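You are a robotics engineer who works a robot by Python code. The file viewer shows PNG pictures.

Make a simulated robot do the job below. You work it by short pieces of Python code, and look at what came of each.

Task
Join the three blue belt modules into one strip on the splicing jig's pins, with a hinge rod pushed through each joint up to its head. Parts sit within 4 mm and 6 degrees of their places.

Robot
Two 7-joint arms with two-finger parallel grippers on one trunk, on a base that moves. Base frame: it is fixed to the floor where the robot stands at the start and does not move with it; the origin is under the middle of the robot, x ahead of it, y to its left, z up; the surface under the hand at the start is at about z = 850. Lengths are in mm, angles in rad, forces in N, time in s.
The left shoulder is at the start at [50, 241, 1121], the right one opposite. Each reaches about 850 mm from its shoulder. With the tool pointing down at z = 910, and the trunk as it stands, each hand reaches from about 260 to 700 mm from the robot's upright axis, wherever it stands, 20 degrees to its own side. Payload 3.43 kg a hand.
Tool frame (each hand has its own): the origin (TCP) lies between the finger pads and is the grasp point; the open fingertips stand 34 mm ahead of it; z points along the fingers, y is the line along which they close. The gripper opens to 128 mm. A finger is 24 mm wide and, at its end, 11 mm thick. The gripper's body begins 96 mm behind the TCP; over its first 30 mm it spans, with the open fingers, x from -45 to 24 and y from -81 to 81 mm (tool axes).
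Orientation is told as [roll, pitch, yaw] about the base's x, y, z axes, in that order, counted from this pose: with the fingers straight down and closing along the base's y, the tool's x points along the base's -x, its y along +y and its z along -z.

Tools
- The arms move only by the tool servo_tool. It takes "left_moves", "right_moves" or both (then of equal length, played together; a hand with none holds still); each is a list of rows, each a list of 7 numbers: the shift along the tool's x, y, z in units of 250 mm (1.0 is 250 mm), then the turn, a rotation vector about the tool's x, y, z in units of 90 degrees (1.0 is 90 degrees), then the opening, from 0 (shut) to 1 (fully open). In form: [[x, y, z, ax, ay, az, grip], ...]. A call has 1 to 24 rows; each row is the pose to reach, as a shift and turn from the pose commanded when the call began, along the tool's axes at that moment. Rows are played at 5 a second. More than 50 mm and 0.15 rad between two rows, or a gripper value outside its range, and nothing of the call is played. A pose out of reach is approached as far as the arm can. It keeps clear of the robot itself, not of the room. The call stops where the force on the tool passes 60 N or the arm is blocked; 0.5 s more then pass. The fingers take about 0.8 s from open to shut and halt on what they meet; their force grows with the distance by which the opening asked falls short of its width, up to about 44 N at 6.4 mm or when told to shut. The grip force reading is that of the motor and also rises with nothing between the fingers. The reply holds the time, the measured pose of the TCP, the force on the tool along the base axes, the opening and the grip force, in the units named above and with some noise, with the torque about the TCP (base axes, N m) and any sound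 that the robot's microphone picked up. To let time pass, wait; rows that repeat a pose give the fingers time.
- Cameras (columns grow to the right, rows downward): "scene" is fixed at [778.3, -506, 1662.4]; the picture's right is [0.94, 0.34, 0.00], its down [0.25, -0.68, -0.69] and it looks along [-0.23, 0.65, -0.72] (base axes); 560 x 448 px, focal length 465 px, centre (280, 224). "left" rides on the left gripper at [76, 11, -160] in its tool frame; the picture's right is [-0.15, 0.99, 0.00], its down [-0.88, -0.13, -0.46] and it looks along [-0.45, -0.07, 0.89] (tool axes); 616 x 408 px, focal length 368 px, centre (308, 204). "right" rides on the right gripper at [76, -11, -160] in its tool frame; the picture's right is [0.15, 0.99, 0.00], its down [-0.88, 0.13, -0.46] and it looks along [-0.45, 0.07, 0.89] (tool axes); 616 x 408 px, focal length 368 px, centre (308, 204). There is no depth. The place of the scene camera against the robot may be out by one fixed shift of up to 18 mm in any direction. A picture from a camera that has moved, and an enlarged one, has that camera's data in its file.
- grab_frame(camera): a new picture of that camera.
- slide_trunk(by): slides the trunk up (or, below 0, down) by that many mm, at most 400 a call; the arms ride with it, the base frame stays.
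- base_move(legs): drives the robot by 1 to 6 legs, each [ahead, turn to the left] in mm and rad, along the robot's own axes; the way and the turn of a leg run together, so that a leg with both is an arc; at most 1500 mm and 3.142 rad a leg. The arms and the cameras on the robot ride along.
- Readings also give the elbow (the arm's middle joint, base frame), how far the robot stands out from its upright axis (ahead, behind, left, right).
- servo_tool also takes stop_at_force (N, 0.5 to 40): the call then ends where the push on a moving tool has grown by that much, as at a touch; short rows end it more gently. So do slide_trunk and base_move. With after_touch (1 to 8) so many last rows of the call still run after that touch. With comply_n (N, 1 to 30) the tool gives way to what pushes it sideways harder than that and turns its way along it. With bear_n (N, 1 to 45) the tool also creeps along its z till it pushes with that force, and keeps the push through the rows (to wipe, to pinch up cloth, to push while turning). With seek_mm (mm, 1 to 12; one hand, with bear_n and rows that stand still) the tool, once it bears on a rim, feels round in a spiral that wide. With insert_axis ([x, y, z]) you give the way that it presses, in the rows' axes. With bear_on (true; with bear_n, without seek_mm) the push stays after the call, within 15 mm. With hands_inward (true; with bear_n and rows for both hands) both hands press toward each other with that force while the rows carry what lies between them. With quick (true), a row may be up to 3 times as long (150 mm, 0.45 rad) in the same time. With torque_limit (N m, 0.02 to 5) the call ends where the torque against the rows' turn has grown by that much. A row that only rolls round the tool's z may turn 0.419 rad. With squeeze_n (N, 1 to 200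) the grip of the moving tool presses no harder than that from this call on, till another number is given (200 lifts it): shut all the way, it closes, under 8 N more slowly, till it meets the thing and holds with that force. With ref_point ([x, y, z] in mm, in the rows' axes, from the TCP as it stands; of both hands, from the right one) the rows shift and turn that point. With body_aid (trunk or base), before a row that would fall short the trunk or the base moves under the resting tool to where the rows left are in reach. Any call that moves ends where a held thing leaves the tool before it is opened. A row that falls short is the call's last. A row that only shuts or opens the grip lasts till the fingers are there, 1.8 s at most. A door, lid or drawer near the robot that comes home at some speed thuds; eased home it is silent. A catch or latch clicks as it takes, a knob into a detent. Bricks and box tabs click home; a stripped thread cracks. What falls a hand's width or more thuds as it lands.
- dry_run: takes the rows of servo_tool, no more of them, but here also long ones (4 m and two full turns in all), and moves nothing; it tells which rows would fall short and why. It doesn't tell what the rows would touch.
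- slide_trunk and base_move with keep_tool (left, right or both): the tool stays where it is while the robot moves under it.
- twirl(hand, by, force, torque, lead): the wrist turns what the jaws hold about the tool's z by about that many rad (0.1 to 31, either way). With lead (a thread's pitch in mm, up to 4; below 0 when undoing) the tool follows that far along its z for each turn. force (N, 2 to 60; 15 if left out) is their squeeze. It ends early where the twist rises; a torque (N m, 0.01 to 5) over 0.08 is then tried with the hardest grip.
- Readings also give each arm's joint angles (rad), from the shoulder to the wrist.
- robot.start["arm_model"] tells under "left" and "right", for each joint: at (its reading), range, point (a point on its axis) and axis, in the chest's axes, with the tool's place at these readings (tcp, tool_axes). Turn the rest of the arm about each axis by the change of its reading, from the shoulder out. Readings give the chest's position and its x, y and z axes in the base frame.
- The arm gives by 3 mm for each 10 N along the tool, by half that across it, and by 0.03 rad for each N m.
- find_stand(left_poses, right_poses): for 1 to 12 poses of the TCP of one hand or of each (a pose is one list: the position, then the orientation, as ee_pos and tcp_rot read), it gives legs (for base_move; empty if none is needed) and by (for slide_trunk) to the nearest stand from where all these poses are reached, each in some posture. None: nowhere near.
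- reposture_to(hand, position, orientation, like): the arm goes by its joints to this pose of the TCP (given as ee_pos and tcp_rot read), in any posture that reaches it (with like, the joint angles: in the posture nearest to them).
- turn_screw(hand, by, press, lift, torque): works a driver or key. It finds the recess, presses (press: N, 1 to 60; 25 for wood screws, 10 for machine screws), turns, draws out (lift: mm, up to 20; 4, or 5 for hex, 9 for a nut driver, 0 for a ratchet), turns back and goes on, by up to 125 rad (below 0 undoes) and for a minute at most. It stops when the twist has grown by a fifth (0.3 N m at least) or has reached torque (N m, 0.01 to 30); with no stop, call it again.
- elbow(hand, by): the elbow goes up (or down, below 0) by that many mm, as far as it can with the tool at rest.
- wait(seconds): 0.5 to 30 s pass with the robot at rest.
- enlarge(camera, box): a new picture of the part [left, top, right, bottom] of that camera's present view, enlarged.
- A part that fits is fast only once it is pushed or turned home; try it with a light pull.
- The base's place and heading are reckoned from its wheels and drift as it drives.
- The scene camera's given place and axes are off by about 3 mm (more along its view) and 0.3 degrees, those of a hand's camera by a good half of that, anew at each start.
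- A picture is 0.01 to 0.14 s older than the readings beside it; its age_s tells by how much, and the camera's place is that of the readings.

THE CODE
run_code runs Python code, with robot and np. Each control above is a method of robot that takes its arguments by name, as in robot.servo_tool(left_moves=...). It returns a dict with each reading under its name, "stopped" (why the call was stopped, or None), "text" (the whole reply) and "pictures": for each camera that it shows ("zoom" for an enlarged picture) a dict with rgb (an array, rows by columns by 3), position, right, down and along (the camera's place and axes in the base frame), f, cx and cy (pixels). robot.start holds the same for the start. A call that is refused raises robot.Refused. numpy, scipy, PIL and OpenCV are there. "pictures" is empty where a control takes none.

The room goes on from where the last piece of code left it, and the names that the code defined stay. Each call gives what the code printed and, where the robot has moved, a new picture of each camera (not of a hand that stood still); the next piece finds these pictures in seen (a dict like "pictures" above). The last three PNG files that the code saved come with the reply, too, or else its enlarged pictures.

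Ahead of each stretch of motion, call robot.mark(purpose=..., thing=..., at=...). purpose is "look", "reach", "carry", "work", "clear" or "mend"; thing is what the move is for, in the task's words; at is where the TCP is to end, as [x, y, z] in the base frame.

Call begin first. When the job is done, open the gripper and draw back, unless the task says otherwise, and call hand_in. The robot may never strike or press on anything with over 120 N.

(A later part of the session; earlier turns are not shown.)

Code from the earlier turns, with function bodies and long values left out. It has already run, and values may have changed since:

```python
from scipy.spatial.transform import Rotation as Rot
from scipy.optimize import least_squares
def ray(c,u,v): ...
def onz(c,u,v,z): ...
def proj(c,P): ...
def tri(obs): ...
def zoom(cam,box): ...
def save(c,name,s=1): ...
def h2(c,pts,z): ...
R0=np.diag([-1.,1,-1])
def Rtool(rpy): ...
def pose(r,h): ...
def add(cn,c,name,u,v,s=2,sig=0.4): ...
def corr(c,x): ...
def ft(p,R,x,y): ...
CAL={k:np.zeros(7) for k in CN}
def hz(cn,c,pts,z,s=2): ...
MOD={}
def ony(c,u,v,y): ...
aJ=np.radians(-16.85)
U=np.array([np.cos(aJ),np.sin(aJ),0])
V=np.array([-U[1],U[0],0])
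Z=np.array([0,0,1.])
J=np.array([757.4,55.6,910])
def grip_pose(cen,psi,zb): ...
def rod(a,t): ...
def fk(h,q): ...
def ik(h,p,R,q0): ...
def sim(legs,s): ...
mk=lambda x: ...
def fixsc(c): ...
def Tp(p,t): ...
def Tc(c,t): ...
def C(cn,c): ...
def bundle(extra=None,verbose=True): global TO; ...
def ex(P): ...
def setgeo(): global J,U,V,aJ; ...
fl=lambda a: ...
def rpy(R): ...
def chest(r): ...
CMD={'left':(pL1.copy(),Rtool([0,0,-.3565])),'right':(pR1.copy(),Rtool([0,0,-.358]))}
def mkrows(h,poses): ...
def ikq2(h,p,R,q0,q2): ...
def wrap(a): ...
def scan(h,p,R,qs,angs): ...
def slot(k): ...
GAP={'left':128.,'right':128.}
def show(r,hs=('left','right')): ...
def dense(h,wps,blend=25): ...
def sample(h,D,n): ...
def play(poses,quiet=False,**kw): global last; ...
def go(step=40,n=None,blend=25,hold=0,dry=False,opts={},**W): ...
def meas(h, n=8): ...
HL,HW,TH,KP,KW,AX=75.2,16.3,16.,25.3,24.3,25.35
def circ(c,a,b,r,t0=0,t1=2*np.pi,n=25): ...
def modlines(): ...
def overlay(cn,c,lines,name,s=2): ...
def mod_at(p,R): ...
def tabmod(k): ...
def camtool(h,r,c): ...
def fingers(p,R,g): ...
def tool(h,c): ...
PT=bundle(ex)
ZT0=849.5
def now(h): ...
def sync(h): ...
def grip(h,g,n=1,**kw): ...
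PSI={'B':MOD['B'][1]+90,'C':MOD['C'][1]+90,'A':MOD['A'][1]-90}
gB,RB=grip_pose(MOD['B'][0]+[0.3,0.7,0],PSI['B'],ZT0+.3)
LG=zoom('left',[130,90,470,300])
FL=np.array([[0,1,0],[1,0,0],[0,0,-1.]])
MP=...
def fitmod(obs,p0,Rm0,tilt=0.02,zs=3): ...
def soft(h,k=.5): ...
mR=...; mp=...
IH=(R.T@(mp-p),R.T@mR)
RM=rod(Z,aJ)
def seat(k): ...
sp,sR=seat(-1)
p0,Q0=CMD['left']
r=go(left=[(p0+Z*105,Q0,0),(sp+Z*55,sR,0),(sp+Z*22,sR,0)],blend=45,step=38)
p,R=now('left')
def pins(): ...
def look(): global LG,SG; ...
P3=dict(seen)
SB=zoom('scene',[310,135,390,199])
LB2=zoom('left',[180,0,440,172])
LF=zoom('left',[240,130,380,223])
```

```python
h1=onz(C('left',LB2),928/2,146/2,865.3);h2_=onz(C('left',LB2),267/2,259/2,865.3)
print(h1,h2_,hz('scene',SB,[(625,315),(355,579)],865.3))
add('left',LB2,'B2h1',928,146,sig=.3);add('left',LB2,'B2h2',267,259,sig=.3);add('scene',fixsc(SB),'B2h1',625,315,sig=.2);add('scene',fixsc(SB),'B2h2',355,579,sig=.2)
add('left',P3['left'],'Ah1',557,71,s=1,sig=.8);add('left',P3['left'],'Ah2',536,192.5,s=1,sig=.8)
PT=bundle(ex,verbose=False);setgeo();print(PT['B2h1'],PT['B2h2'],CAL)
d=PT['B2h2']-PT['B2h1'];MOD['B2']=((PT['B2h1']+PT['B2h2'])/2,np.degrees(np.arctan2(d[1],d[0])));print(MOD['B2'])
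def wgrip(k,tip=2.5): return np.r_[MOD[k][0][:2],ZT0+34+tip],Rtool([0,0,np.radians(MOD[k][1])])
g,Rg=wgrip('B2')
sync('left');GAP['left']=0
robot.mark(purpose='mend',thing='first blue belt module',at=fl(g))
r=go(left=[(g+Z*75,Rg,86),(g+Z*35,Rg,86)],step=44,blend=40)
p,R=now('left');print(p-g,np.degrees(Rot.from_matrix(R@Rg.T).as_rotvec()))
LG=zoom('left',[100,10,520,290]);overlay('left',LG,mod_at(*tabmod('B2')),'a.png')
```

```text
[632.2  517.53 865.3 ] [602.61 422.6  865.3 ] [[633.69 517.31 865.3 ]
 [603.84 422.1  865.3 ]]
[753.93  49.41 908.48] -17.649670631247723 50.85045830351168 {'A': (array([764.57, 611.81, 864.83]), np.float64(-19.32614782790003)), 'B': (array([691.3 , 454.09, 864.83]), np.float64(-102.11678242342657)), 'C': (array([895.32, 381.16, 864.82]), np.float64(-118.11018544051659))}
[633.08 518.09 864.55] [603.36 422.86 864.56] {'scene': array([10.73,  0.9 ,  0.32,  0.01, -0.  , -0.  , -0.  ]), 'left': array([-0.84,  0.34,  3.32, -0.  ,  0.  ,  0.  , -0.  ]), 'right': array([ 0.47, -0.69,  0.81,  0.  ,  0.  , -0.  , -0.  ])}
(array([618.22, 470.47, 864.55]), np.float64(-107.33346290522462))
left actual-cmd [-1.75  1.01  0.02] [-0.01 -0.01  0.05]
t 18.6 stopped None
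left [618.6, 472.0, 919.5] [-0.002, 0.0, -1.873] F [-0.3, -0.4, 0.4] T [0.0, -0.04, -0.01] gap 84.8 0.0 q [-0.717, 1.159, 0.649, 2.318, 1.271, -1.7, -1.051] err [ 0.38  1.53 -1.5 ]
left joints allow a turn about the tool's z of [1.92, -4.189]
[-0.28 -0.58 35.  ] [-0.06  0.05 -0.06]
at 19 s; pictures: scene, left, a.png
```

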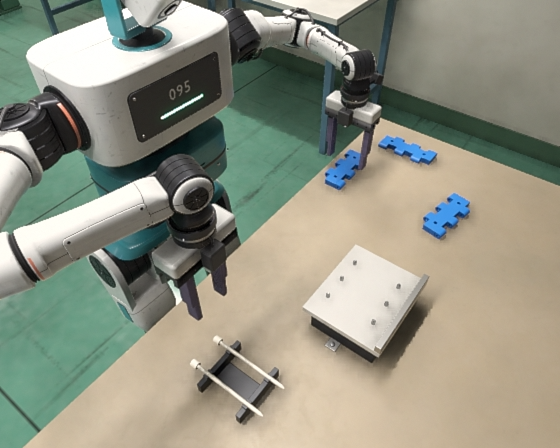

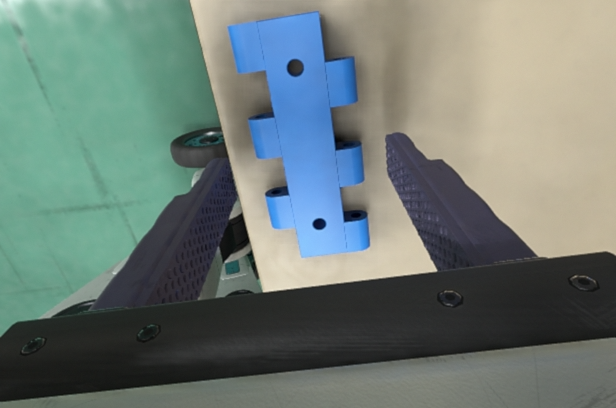

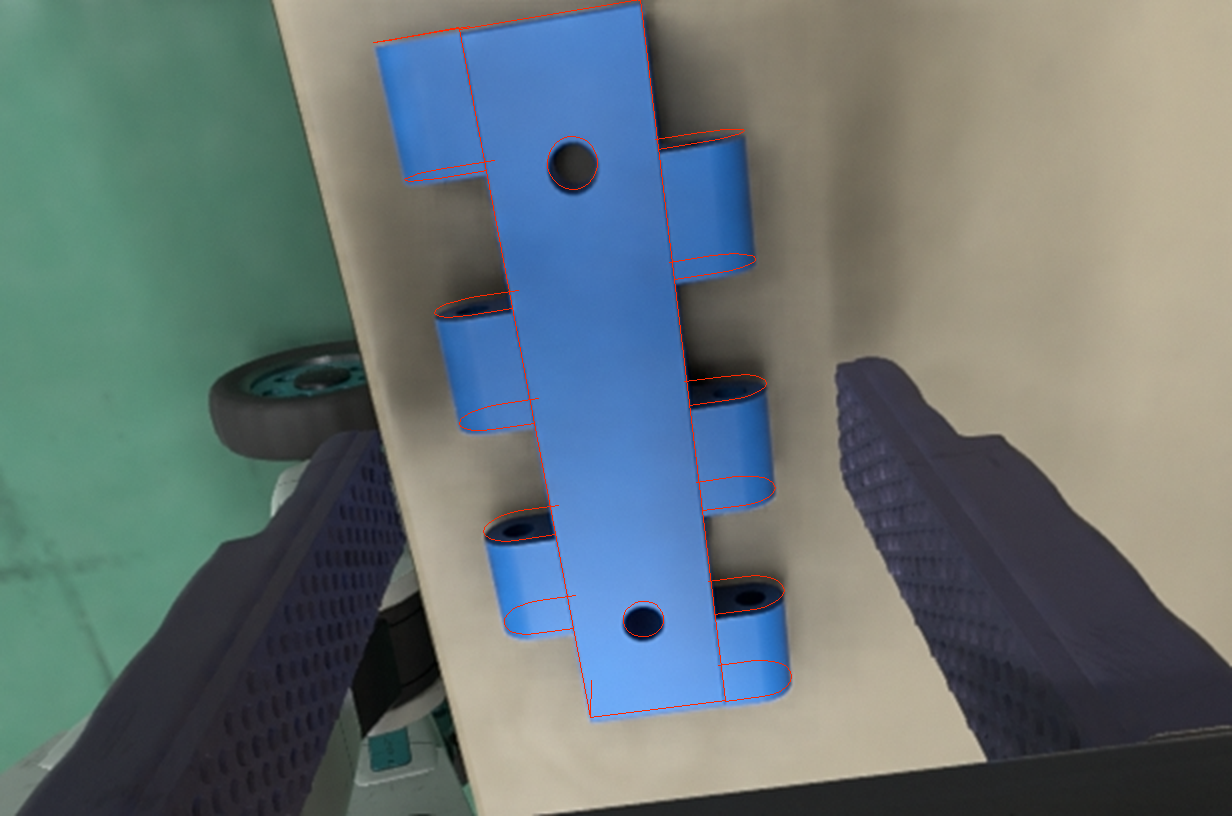

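```python
from scipy import ndimage as ndi
def hole(cn,P,dbg=None):
    base=robot.grab_frame(camera=cn)['pictures'][cn];u,v=proj(C(cn,base),P);H,W=base['rgb'].shape[:2]
    w_,h_=W/12,H/12;u=np.clip(u,w_,W-w_);v=np.clip(v,h_,H-h_)
    c=zoom(cn,[int(round(x)) for x in (u-w_,v-h_,u+w_,v+h_)]);cc=C(cn,c)
    B=ndi.gaussian_filter(c['rgb'][...,2].astype(float)-c['rgb'][...,0]*.7,1.2)
    cen=np.array(P,float);t=np.linspace(0,2*np.pi,48,endpoint=False);D=np.c_[np.cos(t),np.sin(t),0*t]
    def samp(X):
        uv=proj(cc,X.reshape(-1,3))-.5;return ndi.map_coordinates(B,[uv[:,1],uv[:,0]],order=1,mode='nearest').reshape(X.shape[:-1])
    gs=np.arange(-4,4.01,.25);G=np.array([[a,b,0] for a in gs for b in gs])
    sc_=(samp(cen+G[:,None]+D*5.2)-samp(cen+G[:,None]+D*4.2)).mean(1);cen=cen+G[sc_.argmax()]
    rs=np.arange(3.7,5.8,.04)
    for it in range(2):
        S=samp(cen+D[:,None]*rs[None,:,None]);rr=rs[np.gradient(S,axis=1).argmax(1)]
        s=least_squares(lambda x:D[:,:2]@x[:2]+x[2]-rr,[0,0,4.7],loss='soft_l1',f_scale=.1);cen=cen+np.r_[s.x[:2],0]
    return cen,s.x[2],np.std(s.fun),(cc,*proj(cc,cen)),c
def holes(cn,cen,e):
    a=hole(cn,cen-50*e);b=hole(cn,cen+50*e);d=b[0]-a[0]
    print(cn,'holes',a[0],b[0],'r %.2f %.2f sd %.2f %.2f'%(a[1],b[1],a[2],b[2]),'len %.2f ang %.2f'%(np.linalg.norm(d),np.degrees(np.arctan2(d[1],d[0]))),'cen',(a[0]+b[0])/2)
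    return (a[0]+b[0])/2,np.degrees(np.arctan2(d[1],d[0])),a,b
c_,a_,_,_=holes('left',np.r_[MOD['B2'][0][:2],865],-Rg[:,0]);MOD['B2']=(c_,a_)
g,Rg=wgrip('B2');soft('left')
r=go(left=[(g,Rg,80)],n=4)
if not r['stopped'] and abs(r['left_wrist_force'][2])<4:
    r=grip('left',0,2,squeeze_n=28)
    p,R=now('left');zgrip=p[2];print(p-g)
    holes('left',np.r_[p[:2],865],-R[:,0])
    if 63<r['left_finger_gap']<68:
        robot.mark(purpose='carry',thing='first blue belt module',at=fl(g+Z*20))
        r=go(left=[(g+Z*20,Rg,0)],n=3)
        p,R=now('left');holes('left',p+Z*(865-zgrip),-R[:,0])
IH=(np.array([0,0,zgrip-849]),np.diag([-1.,1,-1]))
LG=zoom('left',[100,0,540,291]);overlay('left',LG,mod_at(p+R@IH[0],R@IH[1]),'a.png')
SB=zoom('scene',[310,130,390,194]);overlay('scene',SB,mod_at(p+R@IH[0],R@IH[1]),'b.png')
```

```text
left holes [632.85 517.28 865.  ] [602.88 421.88 865.  ] r 4.60 4.62 sd 0.04 0.04 len 100.00 ang -107.43 cen [617.86 469.58 865.  ]
left actual-cmd [-0.28 -0.58  0.  ] [-0.06  0.05 -0.06]
t 20.1 stopped None
left [619.0, 470.8, 886.5] [-0.002, 0.0, -1.873] F [0.6, -0.5, -0.3] T [-0.02, -0.01, -0.01] gap 79.2 0.2 q [-0.731, 1.157, 0.532, 2.281, 1.185, -1.592, -1.058] err [1.14 1.22 0.5 ]
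left joints allow a turn about the tool's z of [1.92, -4.189]
t 21.3 stopped None
left [619.1, 470.9, 886.6] [-0.002, 0.0, -1.873] F [0.1, 0.1, -0.5] T [0.06, -0.02, 0.0] gap 65.6 25.8 q [-0.731, 1.157, 0.532, 2.279, 1.185, -1.593, -1.058] err [1.24 1.32 0.6 ]
left_mean force [-0.05, 0.14, 0.1]
right_mean force [-0.06, -0.04, -0.12]
left joints allow a turn about the tool's z of [1.92, -4.189]
[-0.75  0.77 -0.73]
left holes [632.14 518.09 865.03] [602.14 422.81 864.97] r 4.59 4.60 sd 0.04 0.05 len 99.88 ang -107.48 cen [617.14 470.45 865.  ]
t 22.2 stopped None
left [619.2, 470.6, 906.1] [0.0, 0.0, -1.873] F [-0.4, 0.2, -1.2] T [0.0, 0.01, -0.03] gap 65.6 25.9 q [-0.719, 1.159, 0.595, 2.304, 1.234, -1.656, -1.051] err [1.34 1.02 0.1 ]
left joints allow a turn about the tool's z of [1.92, -4.189]
left holes [634.67 516.97 885.02] [604.83 421.63 884.98] r 4.60 4.61 sd 0.04 0.06 len 99.90 ang -107.38 cen [619.75 469.3  885.  ]
at 22 s; pictures: scene, left, a.png, b.png
```

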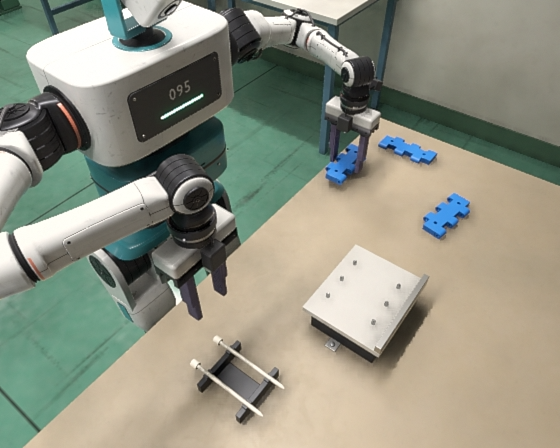

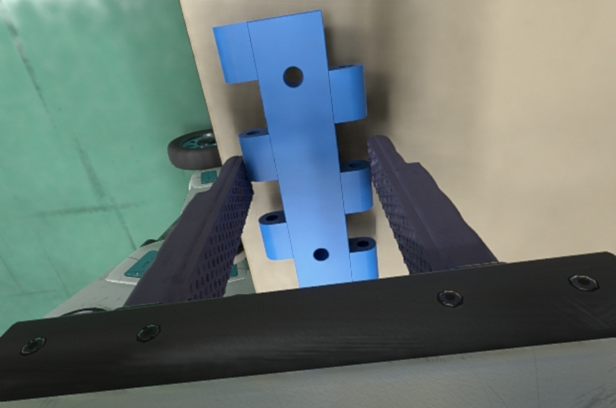

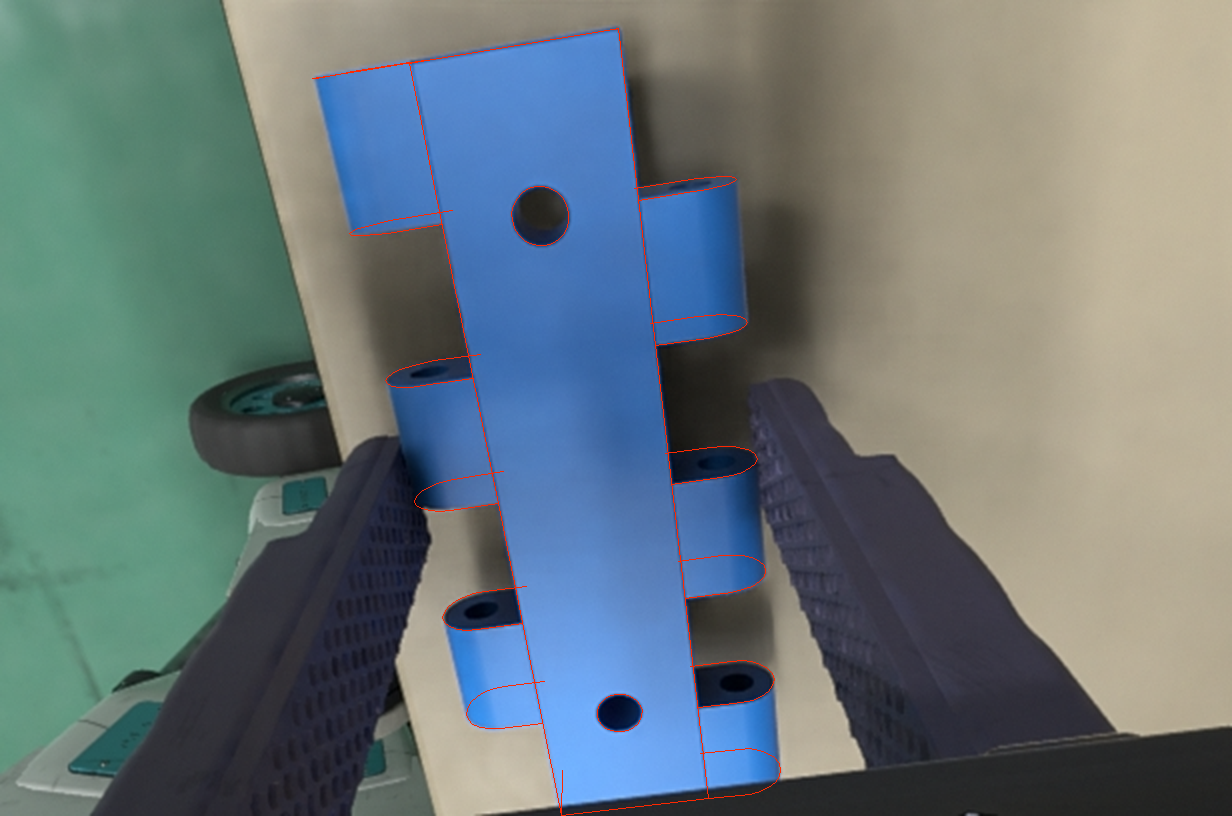

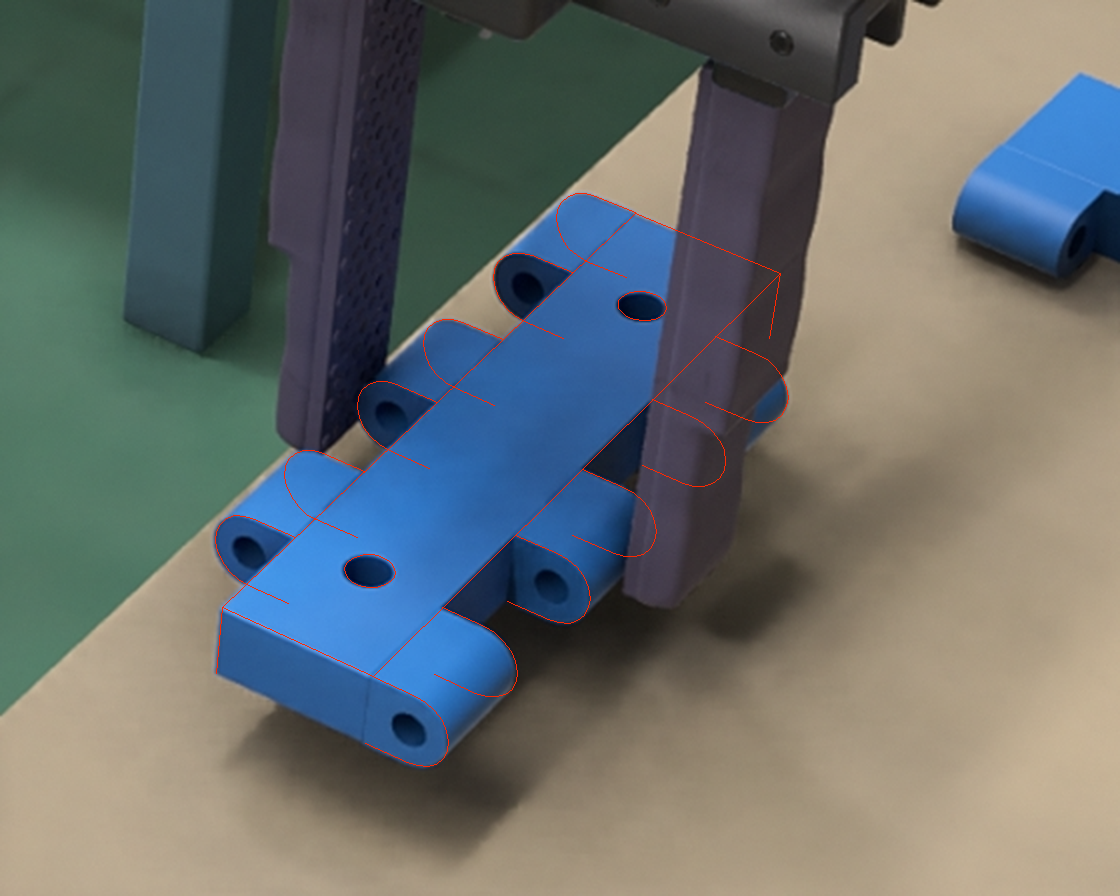

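```python
RM=rod(Z,aJ)
sp,sR=seat(-1)
robot.mark(purpose='carry',thing='first blue belt module',at=fl(sp))
p0,Q0=CMD['left']
r=go(left=[(p0+Z*85+(sp-p0)*[.25,.25,0],Q0@rod(Z,-.35),0),(sp+Z*55,sR,0),(sp+Z*22,sR,0)],blend=40,step=36)
def look():
    global LG,SG
    p,R=now('left');L=mod_at(p+R@IH[0],R@IH[1])+pins()
    LG=zoom('left',[120,0,560,291]);overlay('left',LG,L,'a.png')
    SG=zoom('scene',[305,250,415,338]);overlay('scene',SG,L,'b.png')
def juv(P): return RM.T@(np.array(P)-J)
def held():
    p,R=now('left');c_,a_,_,_=holes('left',p+R@(IH[0]-[0,0,16]),-R[:,0])
    print('module in jig frame',juv(c_-Z*16),'yaw',round(a_-np.degrees(aJ),2),'tool',juv(p),'cmd',juv(CMD['left'][0]),'rot',np.degrees(Rot.from_matrix(RM.T@R@R0).as_rotvec()))
    return juv(c_-Z*16),a_-np.degrees(aJ)
look()
if not r['stopped']: held()
```

```text
t 27.5 stopped None
left [739.3, 1.2, 965.3] [0.001, 0.004, -0.311] F [0.0, 0.1, -0.9] T [-0.01, -0.05, 0.02] gap 65.6 26.0 q [1.374, 0.087, -1.29, 1.107, 1.276, -1.716, 1.018] err [ 0.77  0.2  -1.45]
left joints allow a turn about the tool's z of [4.014, -2.094]
left holes [690.95  16.41 945.14] [785.99 -14.5  944.9 ] r 4.58 4.63 sd 0.03 0.07 len 99.94 ang -18.02 cen [738.47   0.95 945.02]
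module in jig frame [ -0.05 -50.86  20.54] yaw -0.37 tool [ -0.05 -50.95  56.81] cmd [  0.   -50.8   58.27] rot [ 0.14  0.14 -0.16]
at 27 s; pictures: scene, left, a.png, b.png
```

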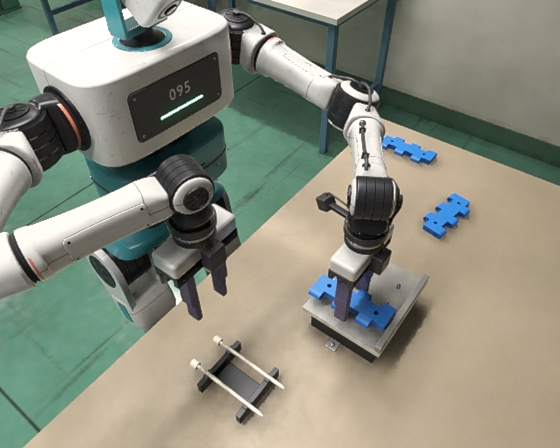

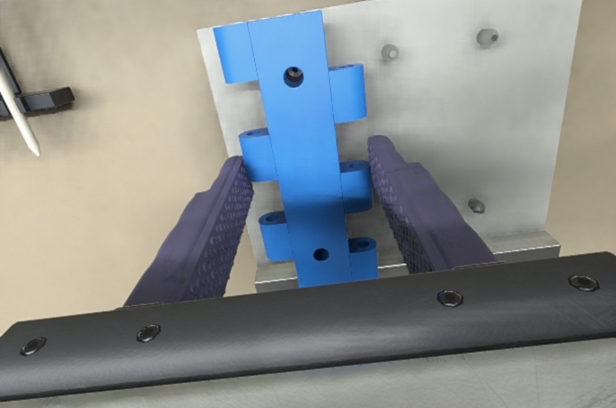

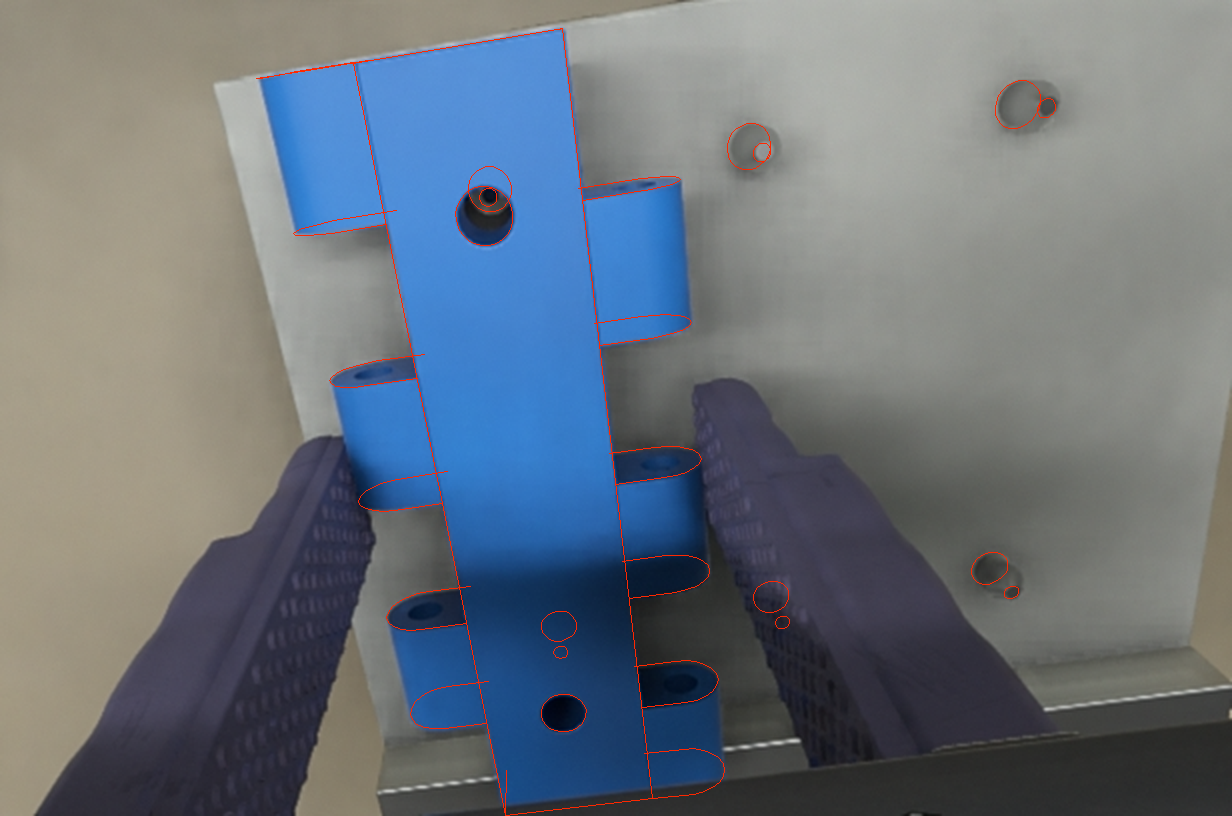

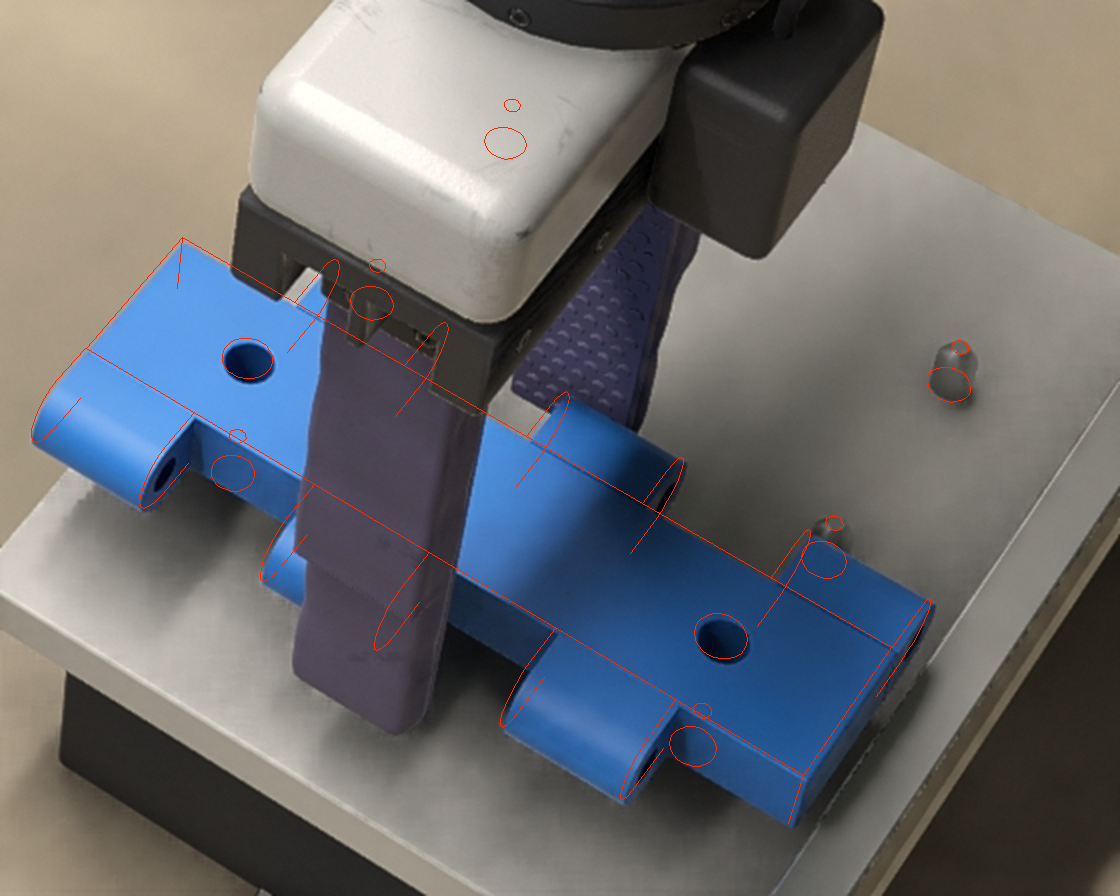

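```python
for n,uv in zip(['pn1','pn2','pn3','pf3','plR'],[(488,197),(762,152),(1047,107),(1011,593),(215,84)]): add('left',LG,n,*uv,sig=.4)
p0,Q0=CMD['left'];Q1=rod(Z,np.radians(.35))@Q0
r=play({'left':[(p0-Z*d,Q1,0) for d in (4,8,11,14,17,19,20.5,21.5)]},stop_at_force=5)
look();held()
```

```text
t 29.4 stopped None
left [740.0, 1.2, 945.7] [0.0, 0.001, -0.304] F [-3.4, 0.8, 1.6] T [-0.07, 0.01, 0.03] gap 65.6 25.8 q [1.34, 0.089, -1.3, 1.1, 1.255, -1.684, 1.016] err [1.47 0.2  0.45]
left joints allow a turn about the tool's z of [4.014, -2.094]
left holes [690.49  17.38 925.2 ] [785.79 -12.69 924.8 ] r 4.58 4.62 sd 0.03 0.11 len 99.94 ang -17.52 cen [738.14   2.35 925.  ]
module in jig frame [ -0.78 -49.63   0.52] yaw 0.13 tool [ -0.74 -49.72  36.8 ] cmd [  0.   -50.8   36.77] rot [0.1  0.23 0.34]
at 29 s; pictures: scene, left, a.png, b.png
```

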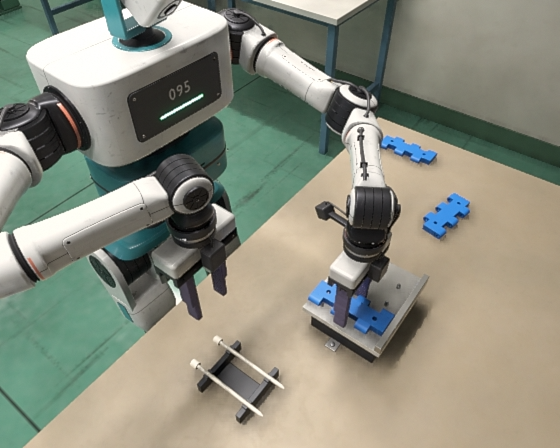

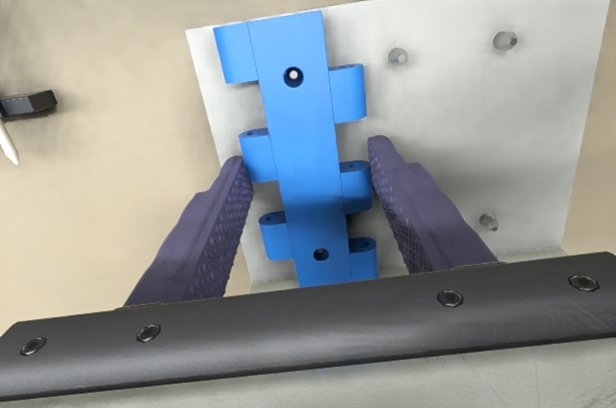

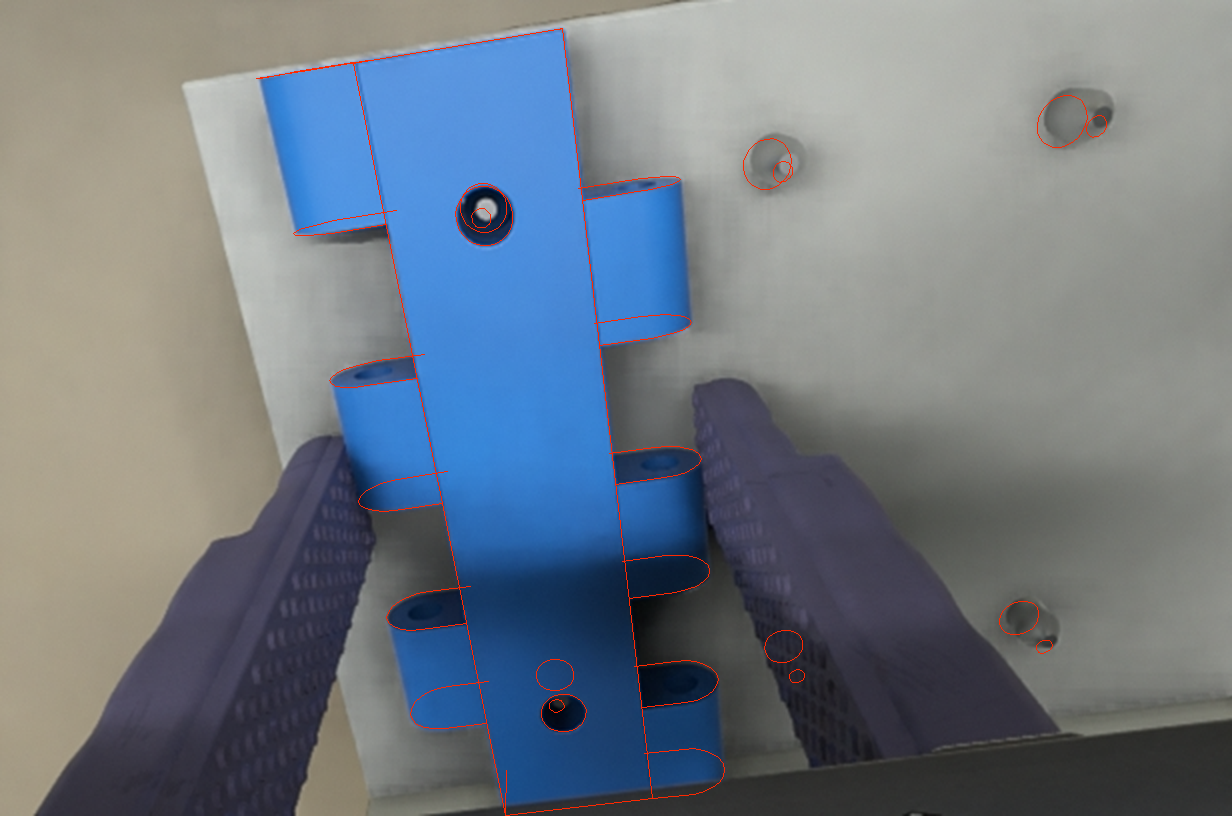

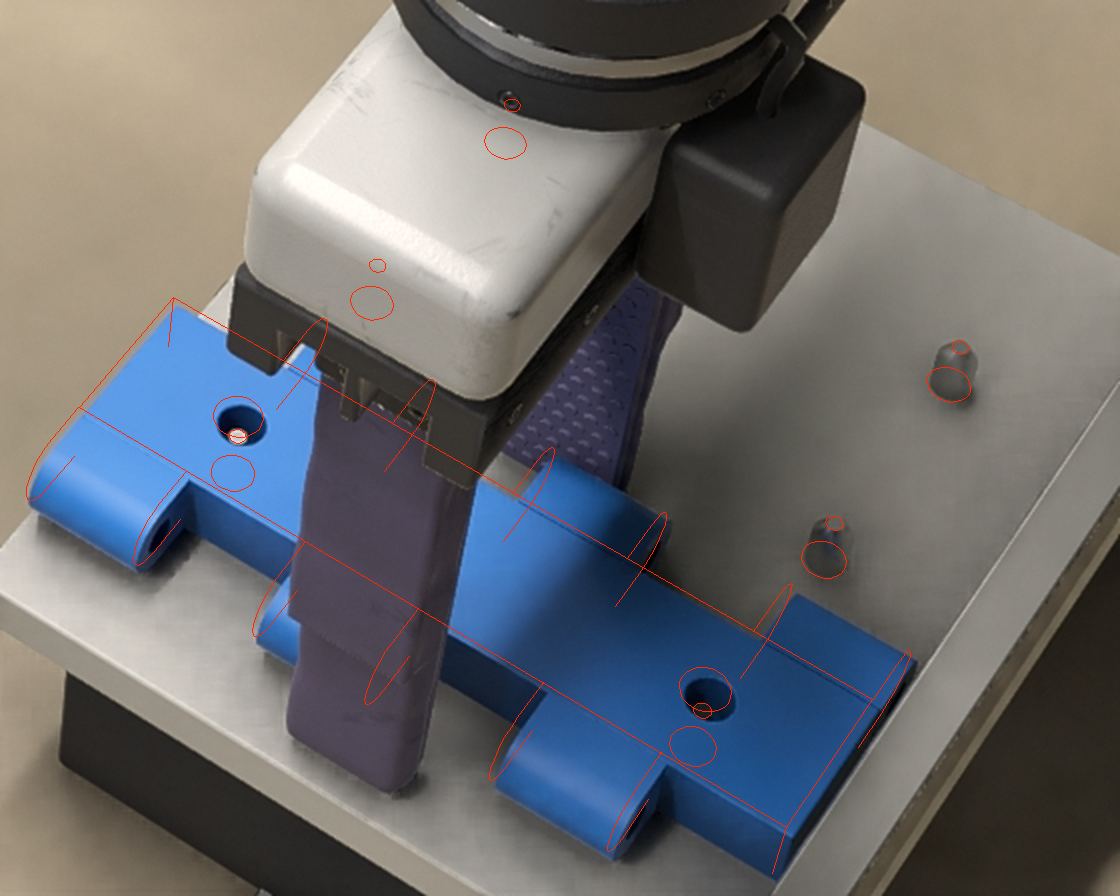

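```python
p0,Q0=CMD['left']
robot.mark(purpose='clear',thing='first blue belt module',at=fl(p0+Z*50))
r=grip('left',82,1)
MOD['C2']=(MOD['C'][0],MOD['C'][1]+180);g,Rg=wgrip('C2')
robot.mark(purpose='reach',thing='second blue belt module',at=fl(g))
r=go(left=[(p0+Z*55,Q0,84),(g+Z*90,Rg,86),(g+Z*35,Rg,86)],step=42,blend=35)
c_,a_,_,_=holes('left',np.r_[MOD['C'][0][:2],865],-Rg[:,0]);p,R=now('left')
print('module-tool',c_-p,'cmd-model',CMD['left'][0]-MOD['C'][0],a_-np.degrees(rpy(R)[2]))
m1=holes('scene',J-V*50.8+Z*16,U);print(juv(m1[0]),m1[1]-np.degrees(aJ))
SG=zoom('scene',[305,250,415,338]);overlay('scene',SG,mod_at(J-V*50.8,RM)+pins(),'b.png')
```

```text
t 29.9 stopped None
left [741.0, 0.8, 945.5] [0.0, 0.001, -0.304] F [-0.7, -0.4, -0.4] T [0.03, 0.0, 0.01] gap 81.5 0.1 q [1.34, 0.087, -1.3, 1.091, 1.253, -1.681, 1.012] err [ 2.47 -0.2   0.25]
left_mean force [-1.73, 0.78, 0.94]
right_mean force [-0.07, -0.04, 0.26]
left joints allow a turn about the tool's z of [4.014, -2.094]
t 33.7 stopped None
left [895.4, 381.4, 920.4] [0.005, -0.003, 1.078] F [-0.3, 1.1, 0.6] T [0.0, 0.01, 0.0] gap 85.0 0.1 q [1.189, 0.846, -1.093, 1.098, 1.262, -1.621, 1.618] err [ 0.08  0.24 -0.6 ]
left joints allow a turn about the tool's z of [4.538, -1.396]
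left holes [869.5  337.55 865.  ] [916.48 425.42 865.  ] r 4.57 4.60 sd 0.03 0.06 len 99.64 ang 61.87 cen [892.99 381.49 865.  ]
module-tool [ -1.27   0.06 -54.52] cmd-model [ 0.    0.   56.18] 0.19075196810639738
scene holes [691.52  15.83 924.48] [787.03 -14.04 924.48] r 4.57 4.59 sd 0.13 0.10 len 100.08 ang -17.36 cen [739.28   0.9  924.48]
[  0.74 -50.67  16.  ] 0.28610350003889806
at 34 s; pictures: scene, left, b.png
```

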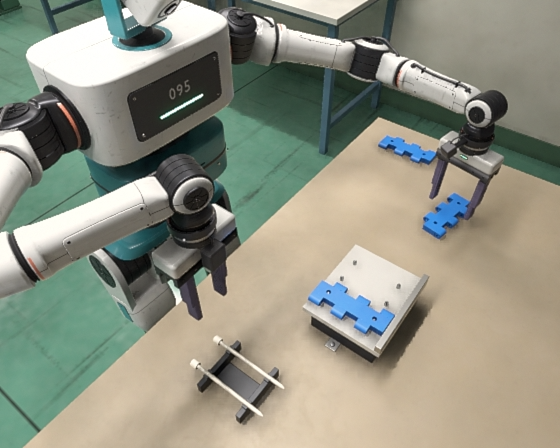

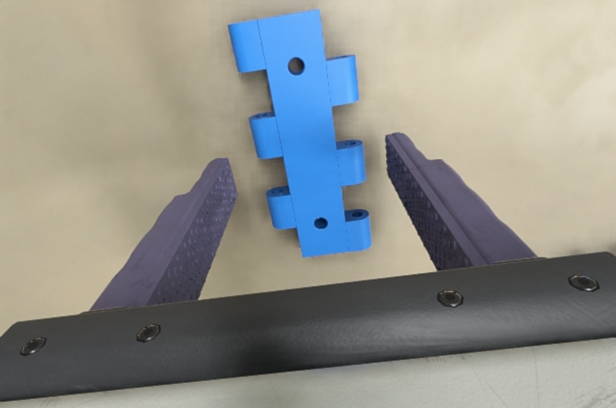

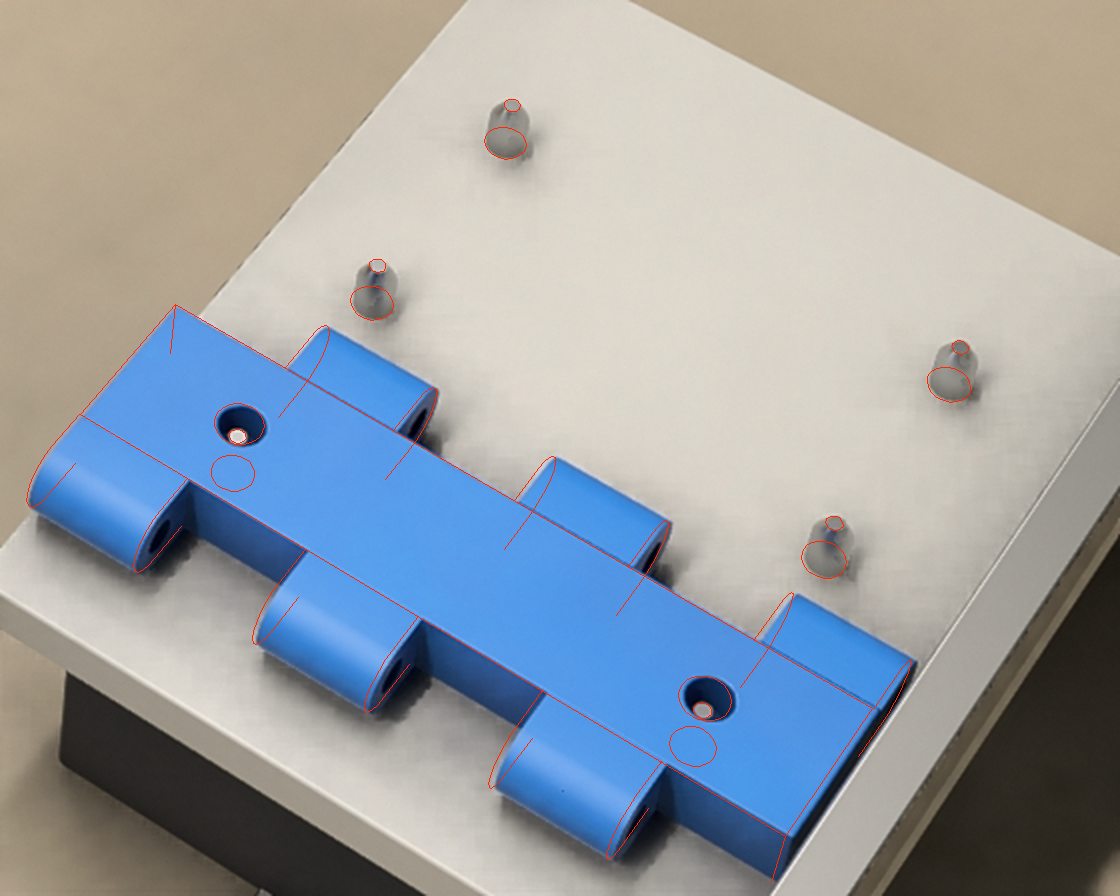

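```python
p0,Q0=CMD['left'];g=p0+[-1.2,0,-35];Rg=rod(Z,np.radians(.15))@Q0
def inhand(dz):
    global IH
    p,R=now('left');c_,a_,ha,hb=holes('left',p+R@[0,0,dz-16],-R[:,0])
    L=np.linalg.norm(ha[0]-hb[0]);print('depth from scale',dz+(99.92/L-1)*180)
    o=R.T@(c_-p);IH=(np.array([o[0],o[1],dz]),R0@rod(Z,np.radians(a_)-rpy(R)[2]));print('IH',IH[0],a_-np.degrees(rpy(R)[2]))
r=go(left=[(g,Rg,80)],n=4)
assert not r['stopped'] and abs(r['left_wrist_force'][2])<4
r=grip('left',0,2,squeeze_n=28)
assert 64.5<r['left_finger_gap']<67
inhand(36.3)
sp,sR=seat(1);sp=sp-U*.5
robot.mark(purpose='carry',thing='second blue belt module',at=fl(sp))
r=go(left=[(g+Z*45,Rg,0),(g+Z*100+(sp-g)*[.25,.25,0],rod(Z,-.3)@Rg,0),(sp+Z*55,sR,0),(sp+Z*22,sR,0)],blend=40,step=33)
look()
if not r['stopped']: held()
```

```text
t 35.1 stopped None
left [895.9, 381.3, 884.8] [0.005, -0.002, 1.086] F [0.4, -0.9, 0.4] T [0.01, 0.0, 0.0] gap 79.9 0.1 q [1.131, 0.826, -1.096, 1.059, 1.244, -1.553, 1.609] err [ 1.78  0.14 -1.2 ]
left joints allow a turn about the tool's z of [4.538, -1.396]
t 36.7 stopped None
left [896.0, 381.3, 884.7] [0.005, -0.002, 1.086] F [0.4, 0.1, 0.1] T [-0.01, 0.02, 0.0] gap 65.5 25.5 q [1.131, 0.824, -1.096, 1.058, 1.244, -1.553, 1.609] err [ 1.88  0.14 -1.3 ]
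left_mean force [0.0, -0.05, 0.2]
right_mean force [0.05, -0.07, -0.09]
left joints allow a turn about the tool's z of [4.538, -1.396]
left holes [871.45 336.7  864.41] [918.62 424.81 864.66] r 4.60 4.61 sd 0.03 0.06 len 99.95 ang 61.83 cen [895.04 380.75 864.54]
depth from scale 36.24959217106701
IH [ 0.53  0.19 36.3 ] -0.3721804006686611
t 41.2 stopped None
left [770.8, 99.4, 965.3] [0.003, 0.001, -0.305] F [-0.6, 0.4, -2.0] T [0.03, -0.03, -0.01] gap 65.5 25.4 q [1.337, 0.384, -1.258, 1.347, 1.307, -1.737, 0.96] err [ 1.49  1.77 -1.48]
left joints allow a turn about the tool's z of [3.84, -2.094]
left holes [723.54 115.41 945.04] [818.67  84.7  944.89] r 4.60 4.64 sd 0.03 0.08 len 99.97 ang -17.89 cen [771.1  100.06 944.97]
module in jig frame [ 1.   53.47 20.49] yaw -0.24 tool [ 1.57 53.33 56.79] cmd [ 0.03 50.62 58.3 ] rot [0.14 0.08 0.19]
at 41 s; pictures: scene, left, a.png, b.png
```

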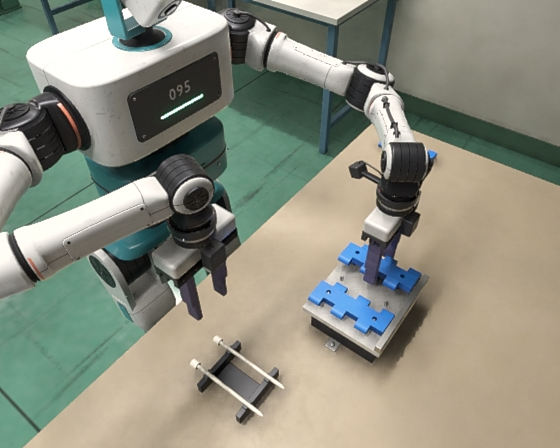

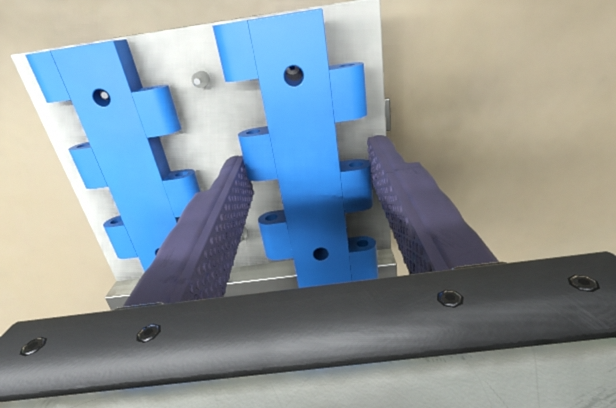

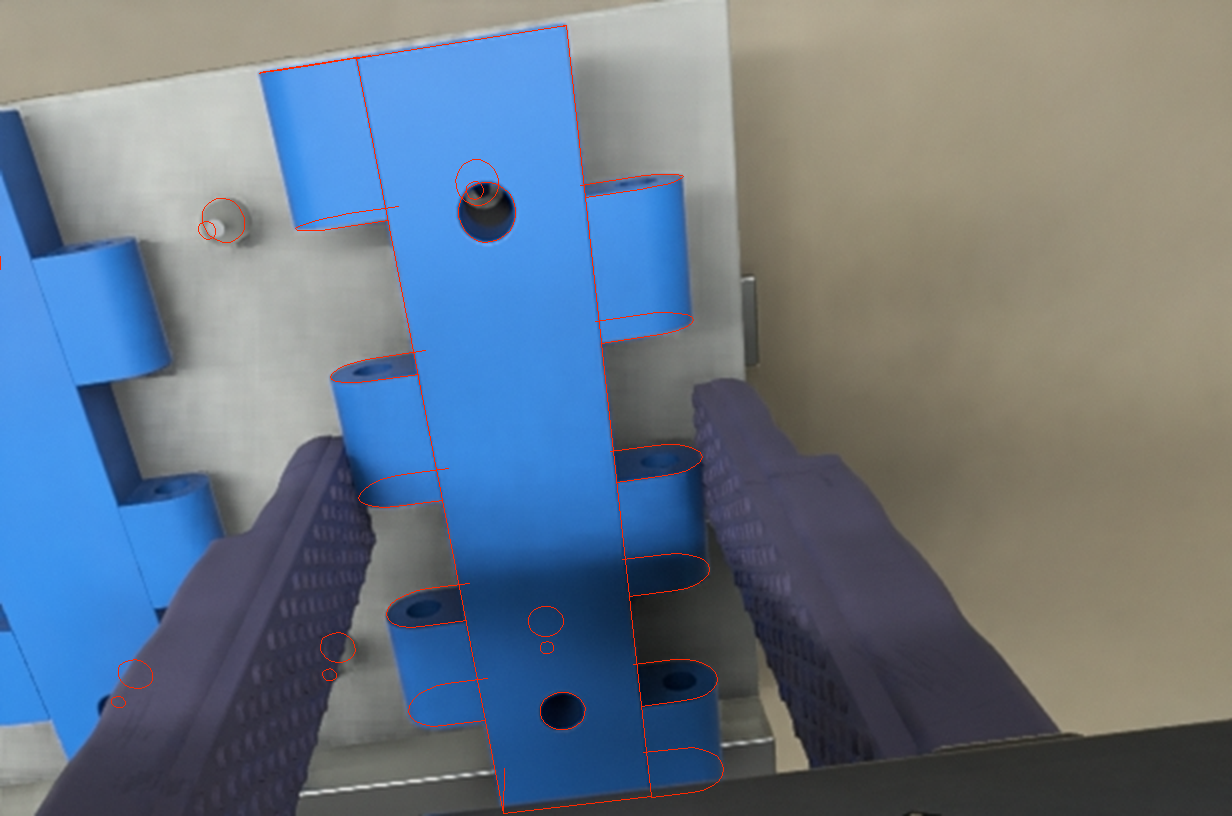

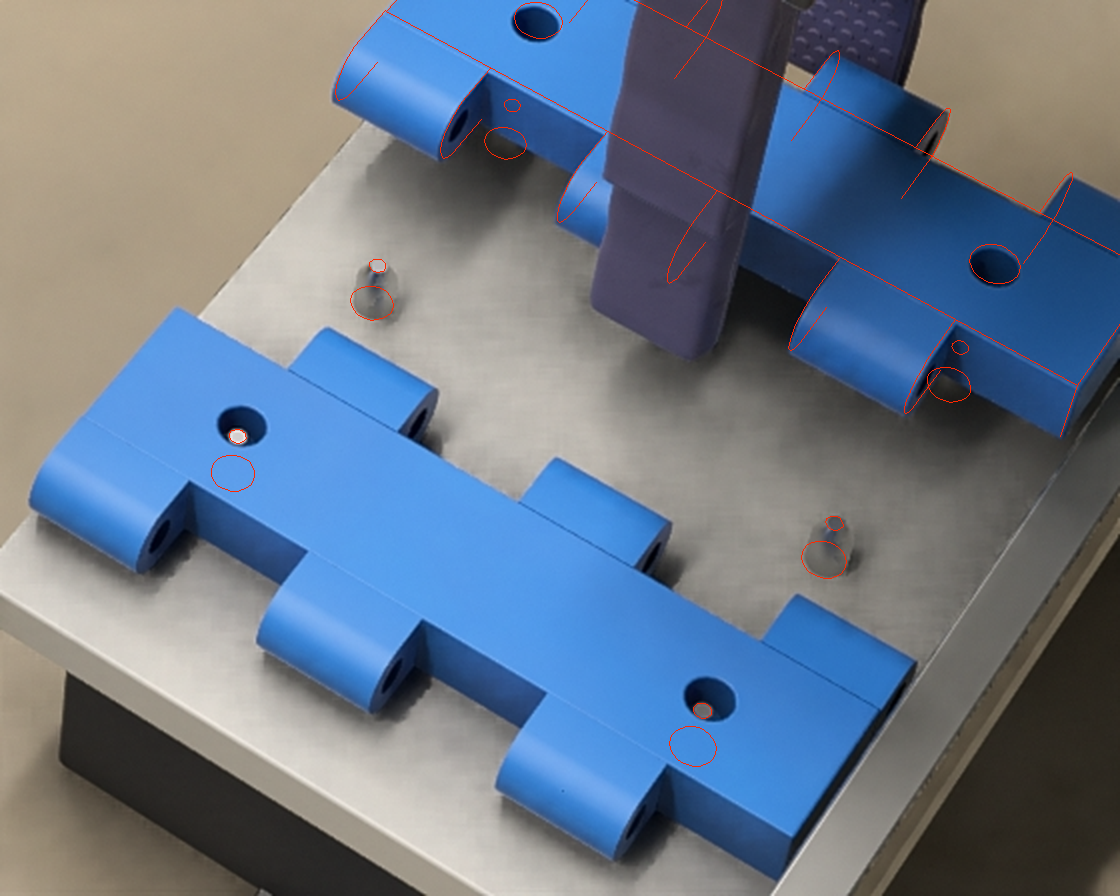

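```python
p0,Q0=CMD['left'];Q1=rod(Z,np.radians(.25))@Q0;p1=p0-V*1.25-U*.7
r=play({'left':[(p1-Z*d,Q1,0) for d in (4,8,11,14,17,19,20.5,21.8)]},stop_at_force=5)
look();held()
m3=holes('scene',J+V*50.8+Z*16,U);print(juv(m3[0]),m3[1]-np.degrees(aJ))
```

```text
t 43.0 stopped None
left [769.1, 97.7, 944.5] [0.005, 0.0, -0.298] F [0.4, 2.0, 0.3] T [0.09, -0.07, -0.07] gap 65.5 25.3 q [1.304, 0.379, -1.272, 1.34, 1.279, -1.705, 0.965] err [ 0.83  1.05 -0.48]
left joints allow a turn about the tool's z of [4.014, -2.094]
left holes [721.08 112.42 925.22] [816.37  82.46 925.18] r 4.61 4.62 sd 0.03 0.15 len 99.89 ang -17.46 cen [768.72  97.44 925.2 ]
module in jig frame [-0.47 50.26  0.72] yaw 0.19 tool [ 0.1  50.04 37.02] cmd [-0.67 49.37 36.5 ] rot [0.36 0.03 0.66]
scene holes [721.78 112.89 924.48] [817.33  82.36 924.48] r 4.54 4.50 sd 0.11 0.15 len 100.31 ang -17.72 cen [769.56  97.63 924.48]
[ 0.27 50.69 16.  ] -0.06977769910062648
at 43 s; pictures: scene, left, a.png, b.png
```

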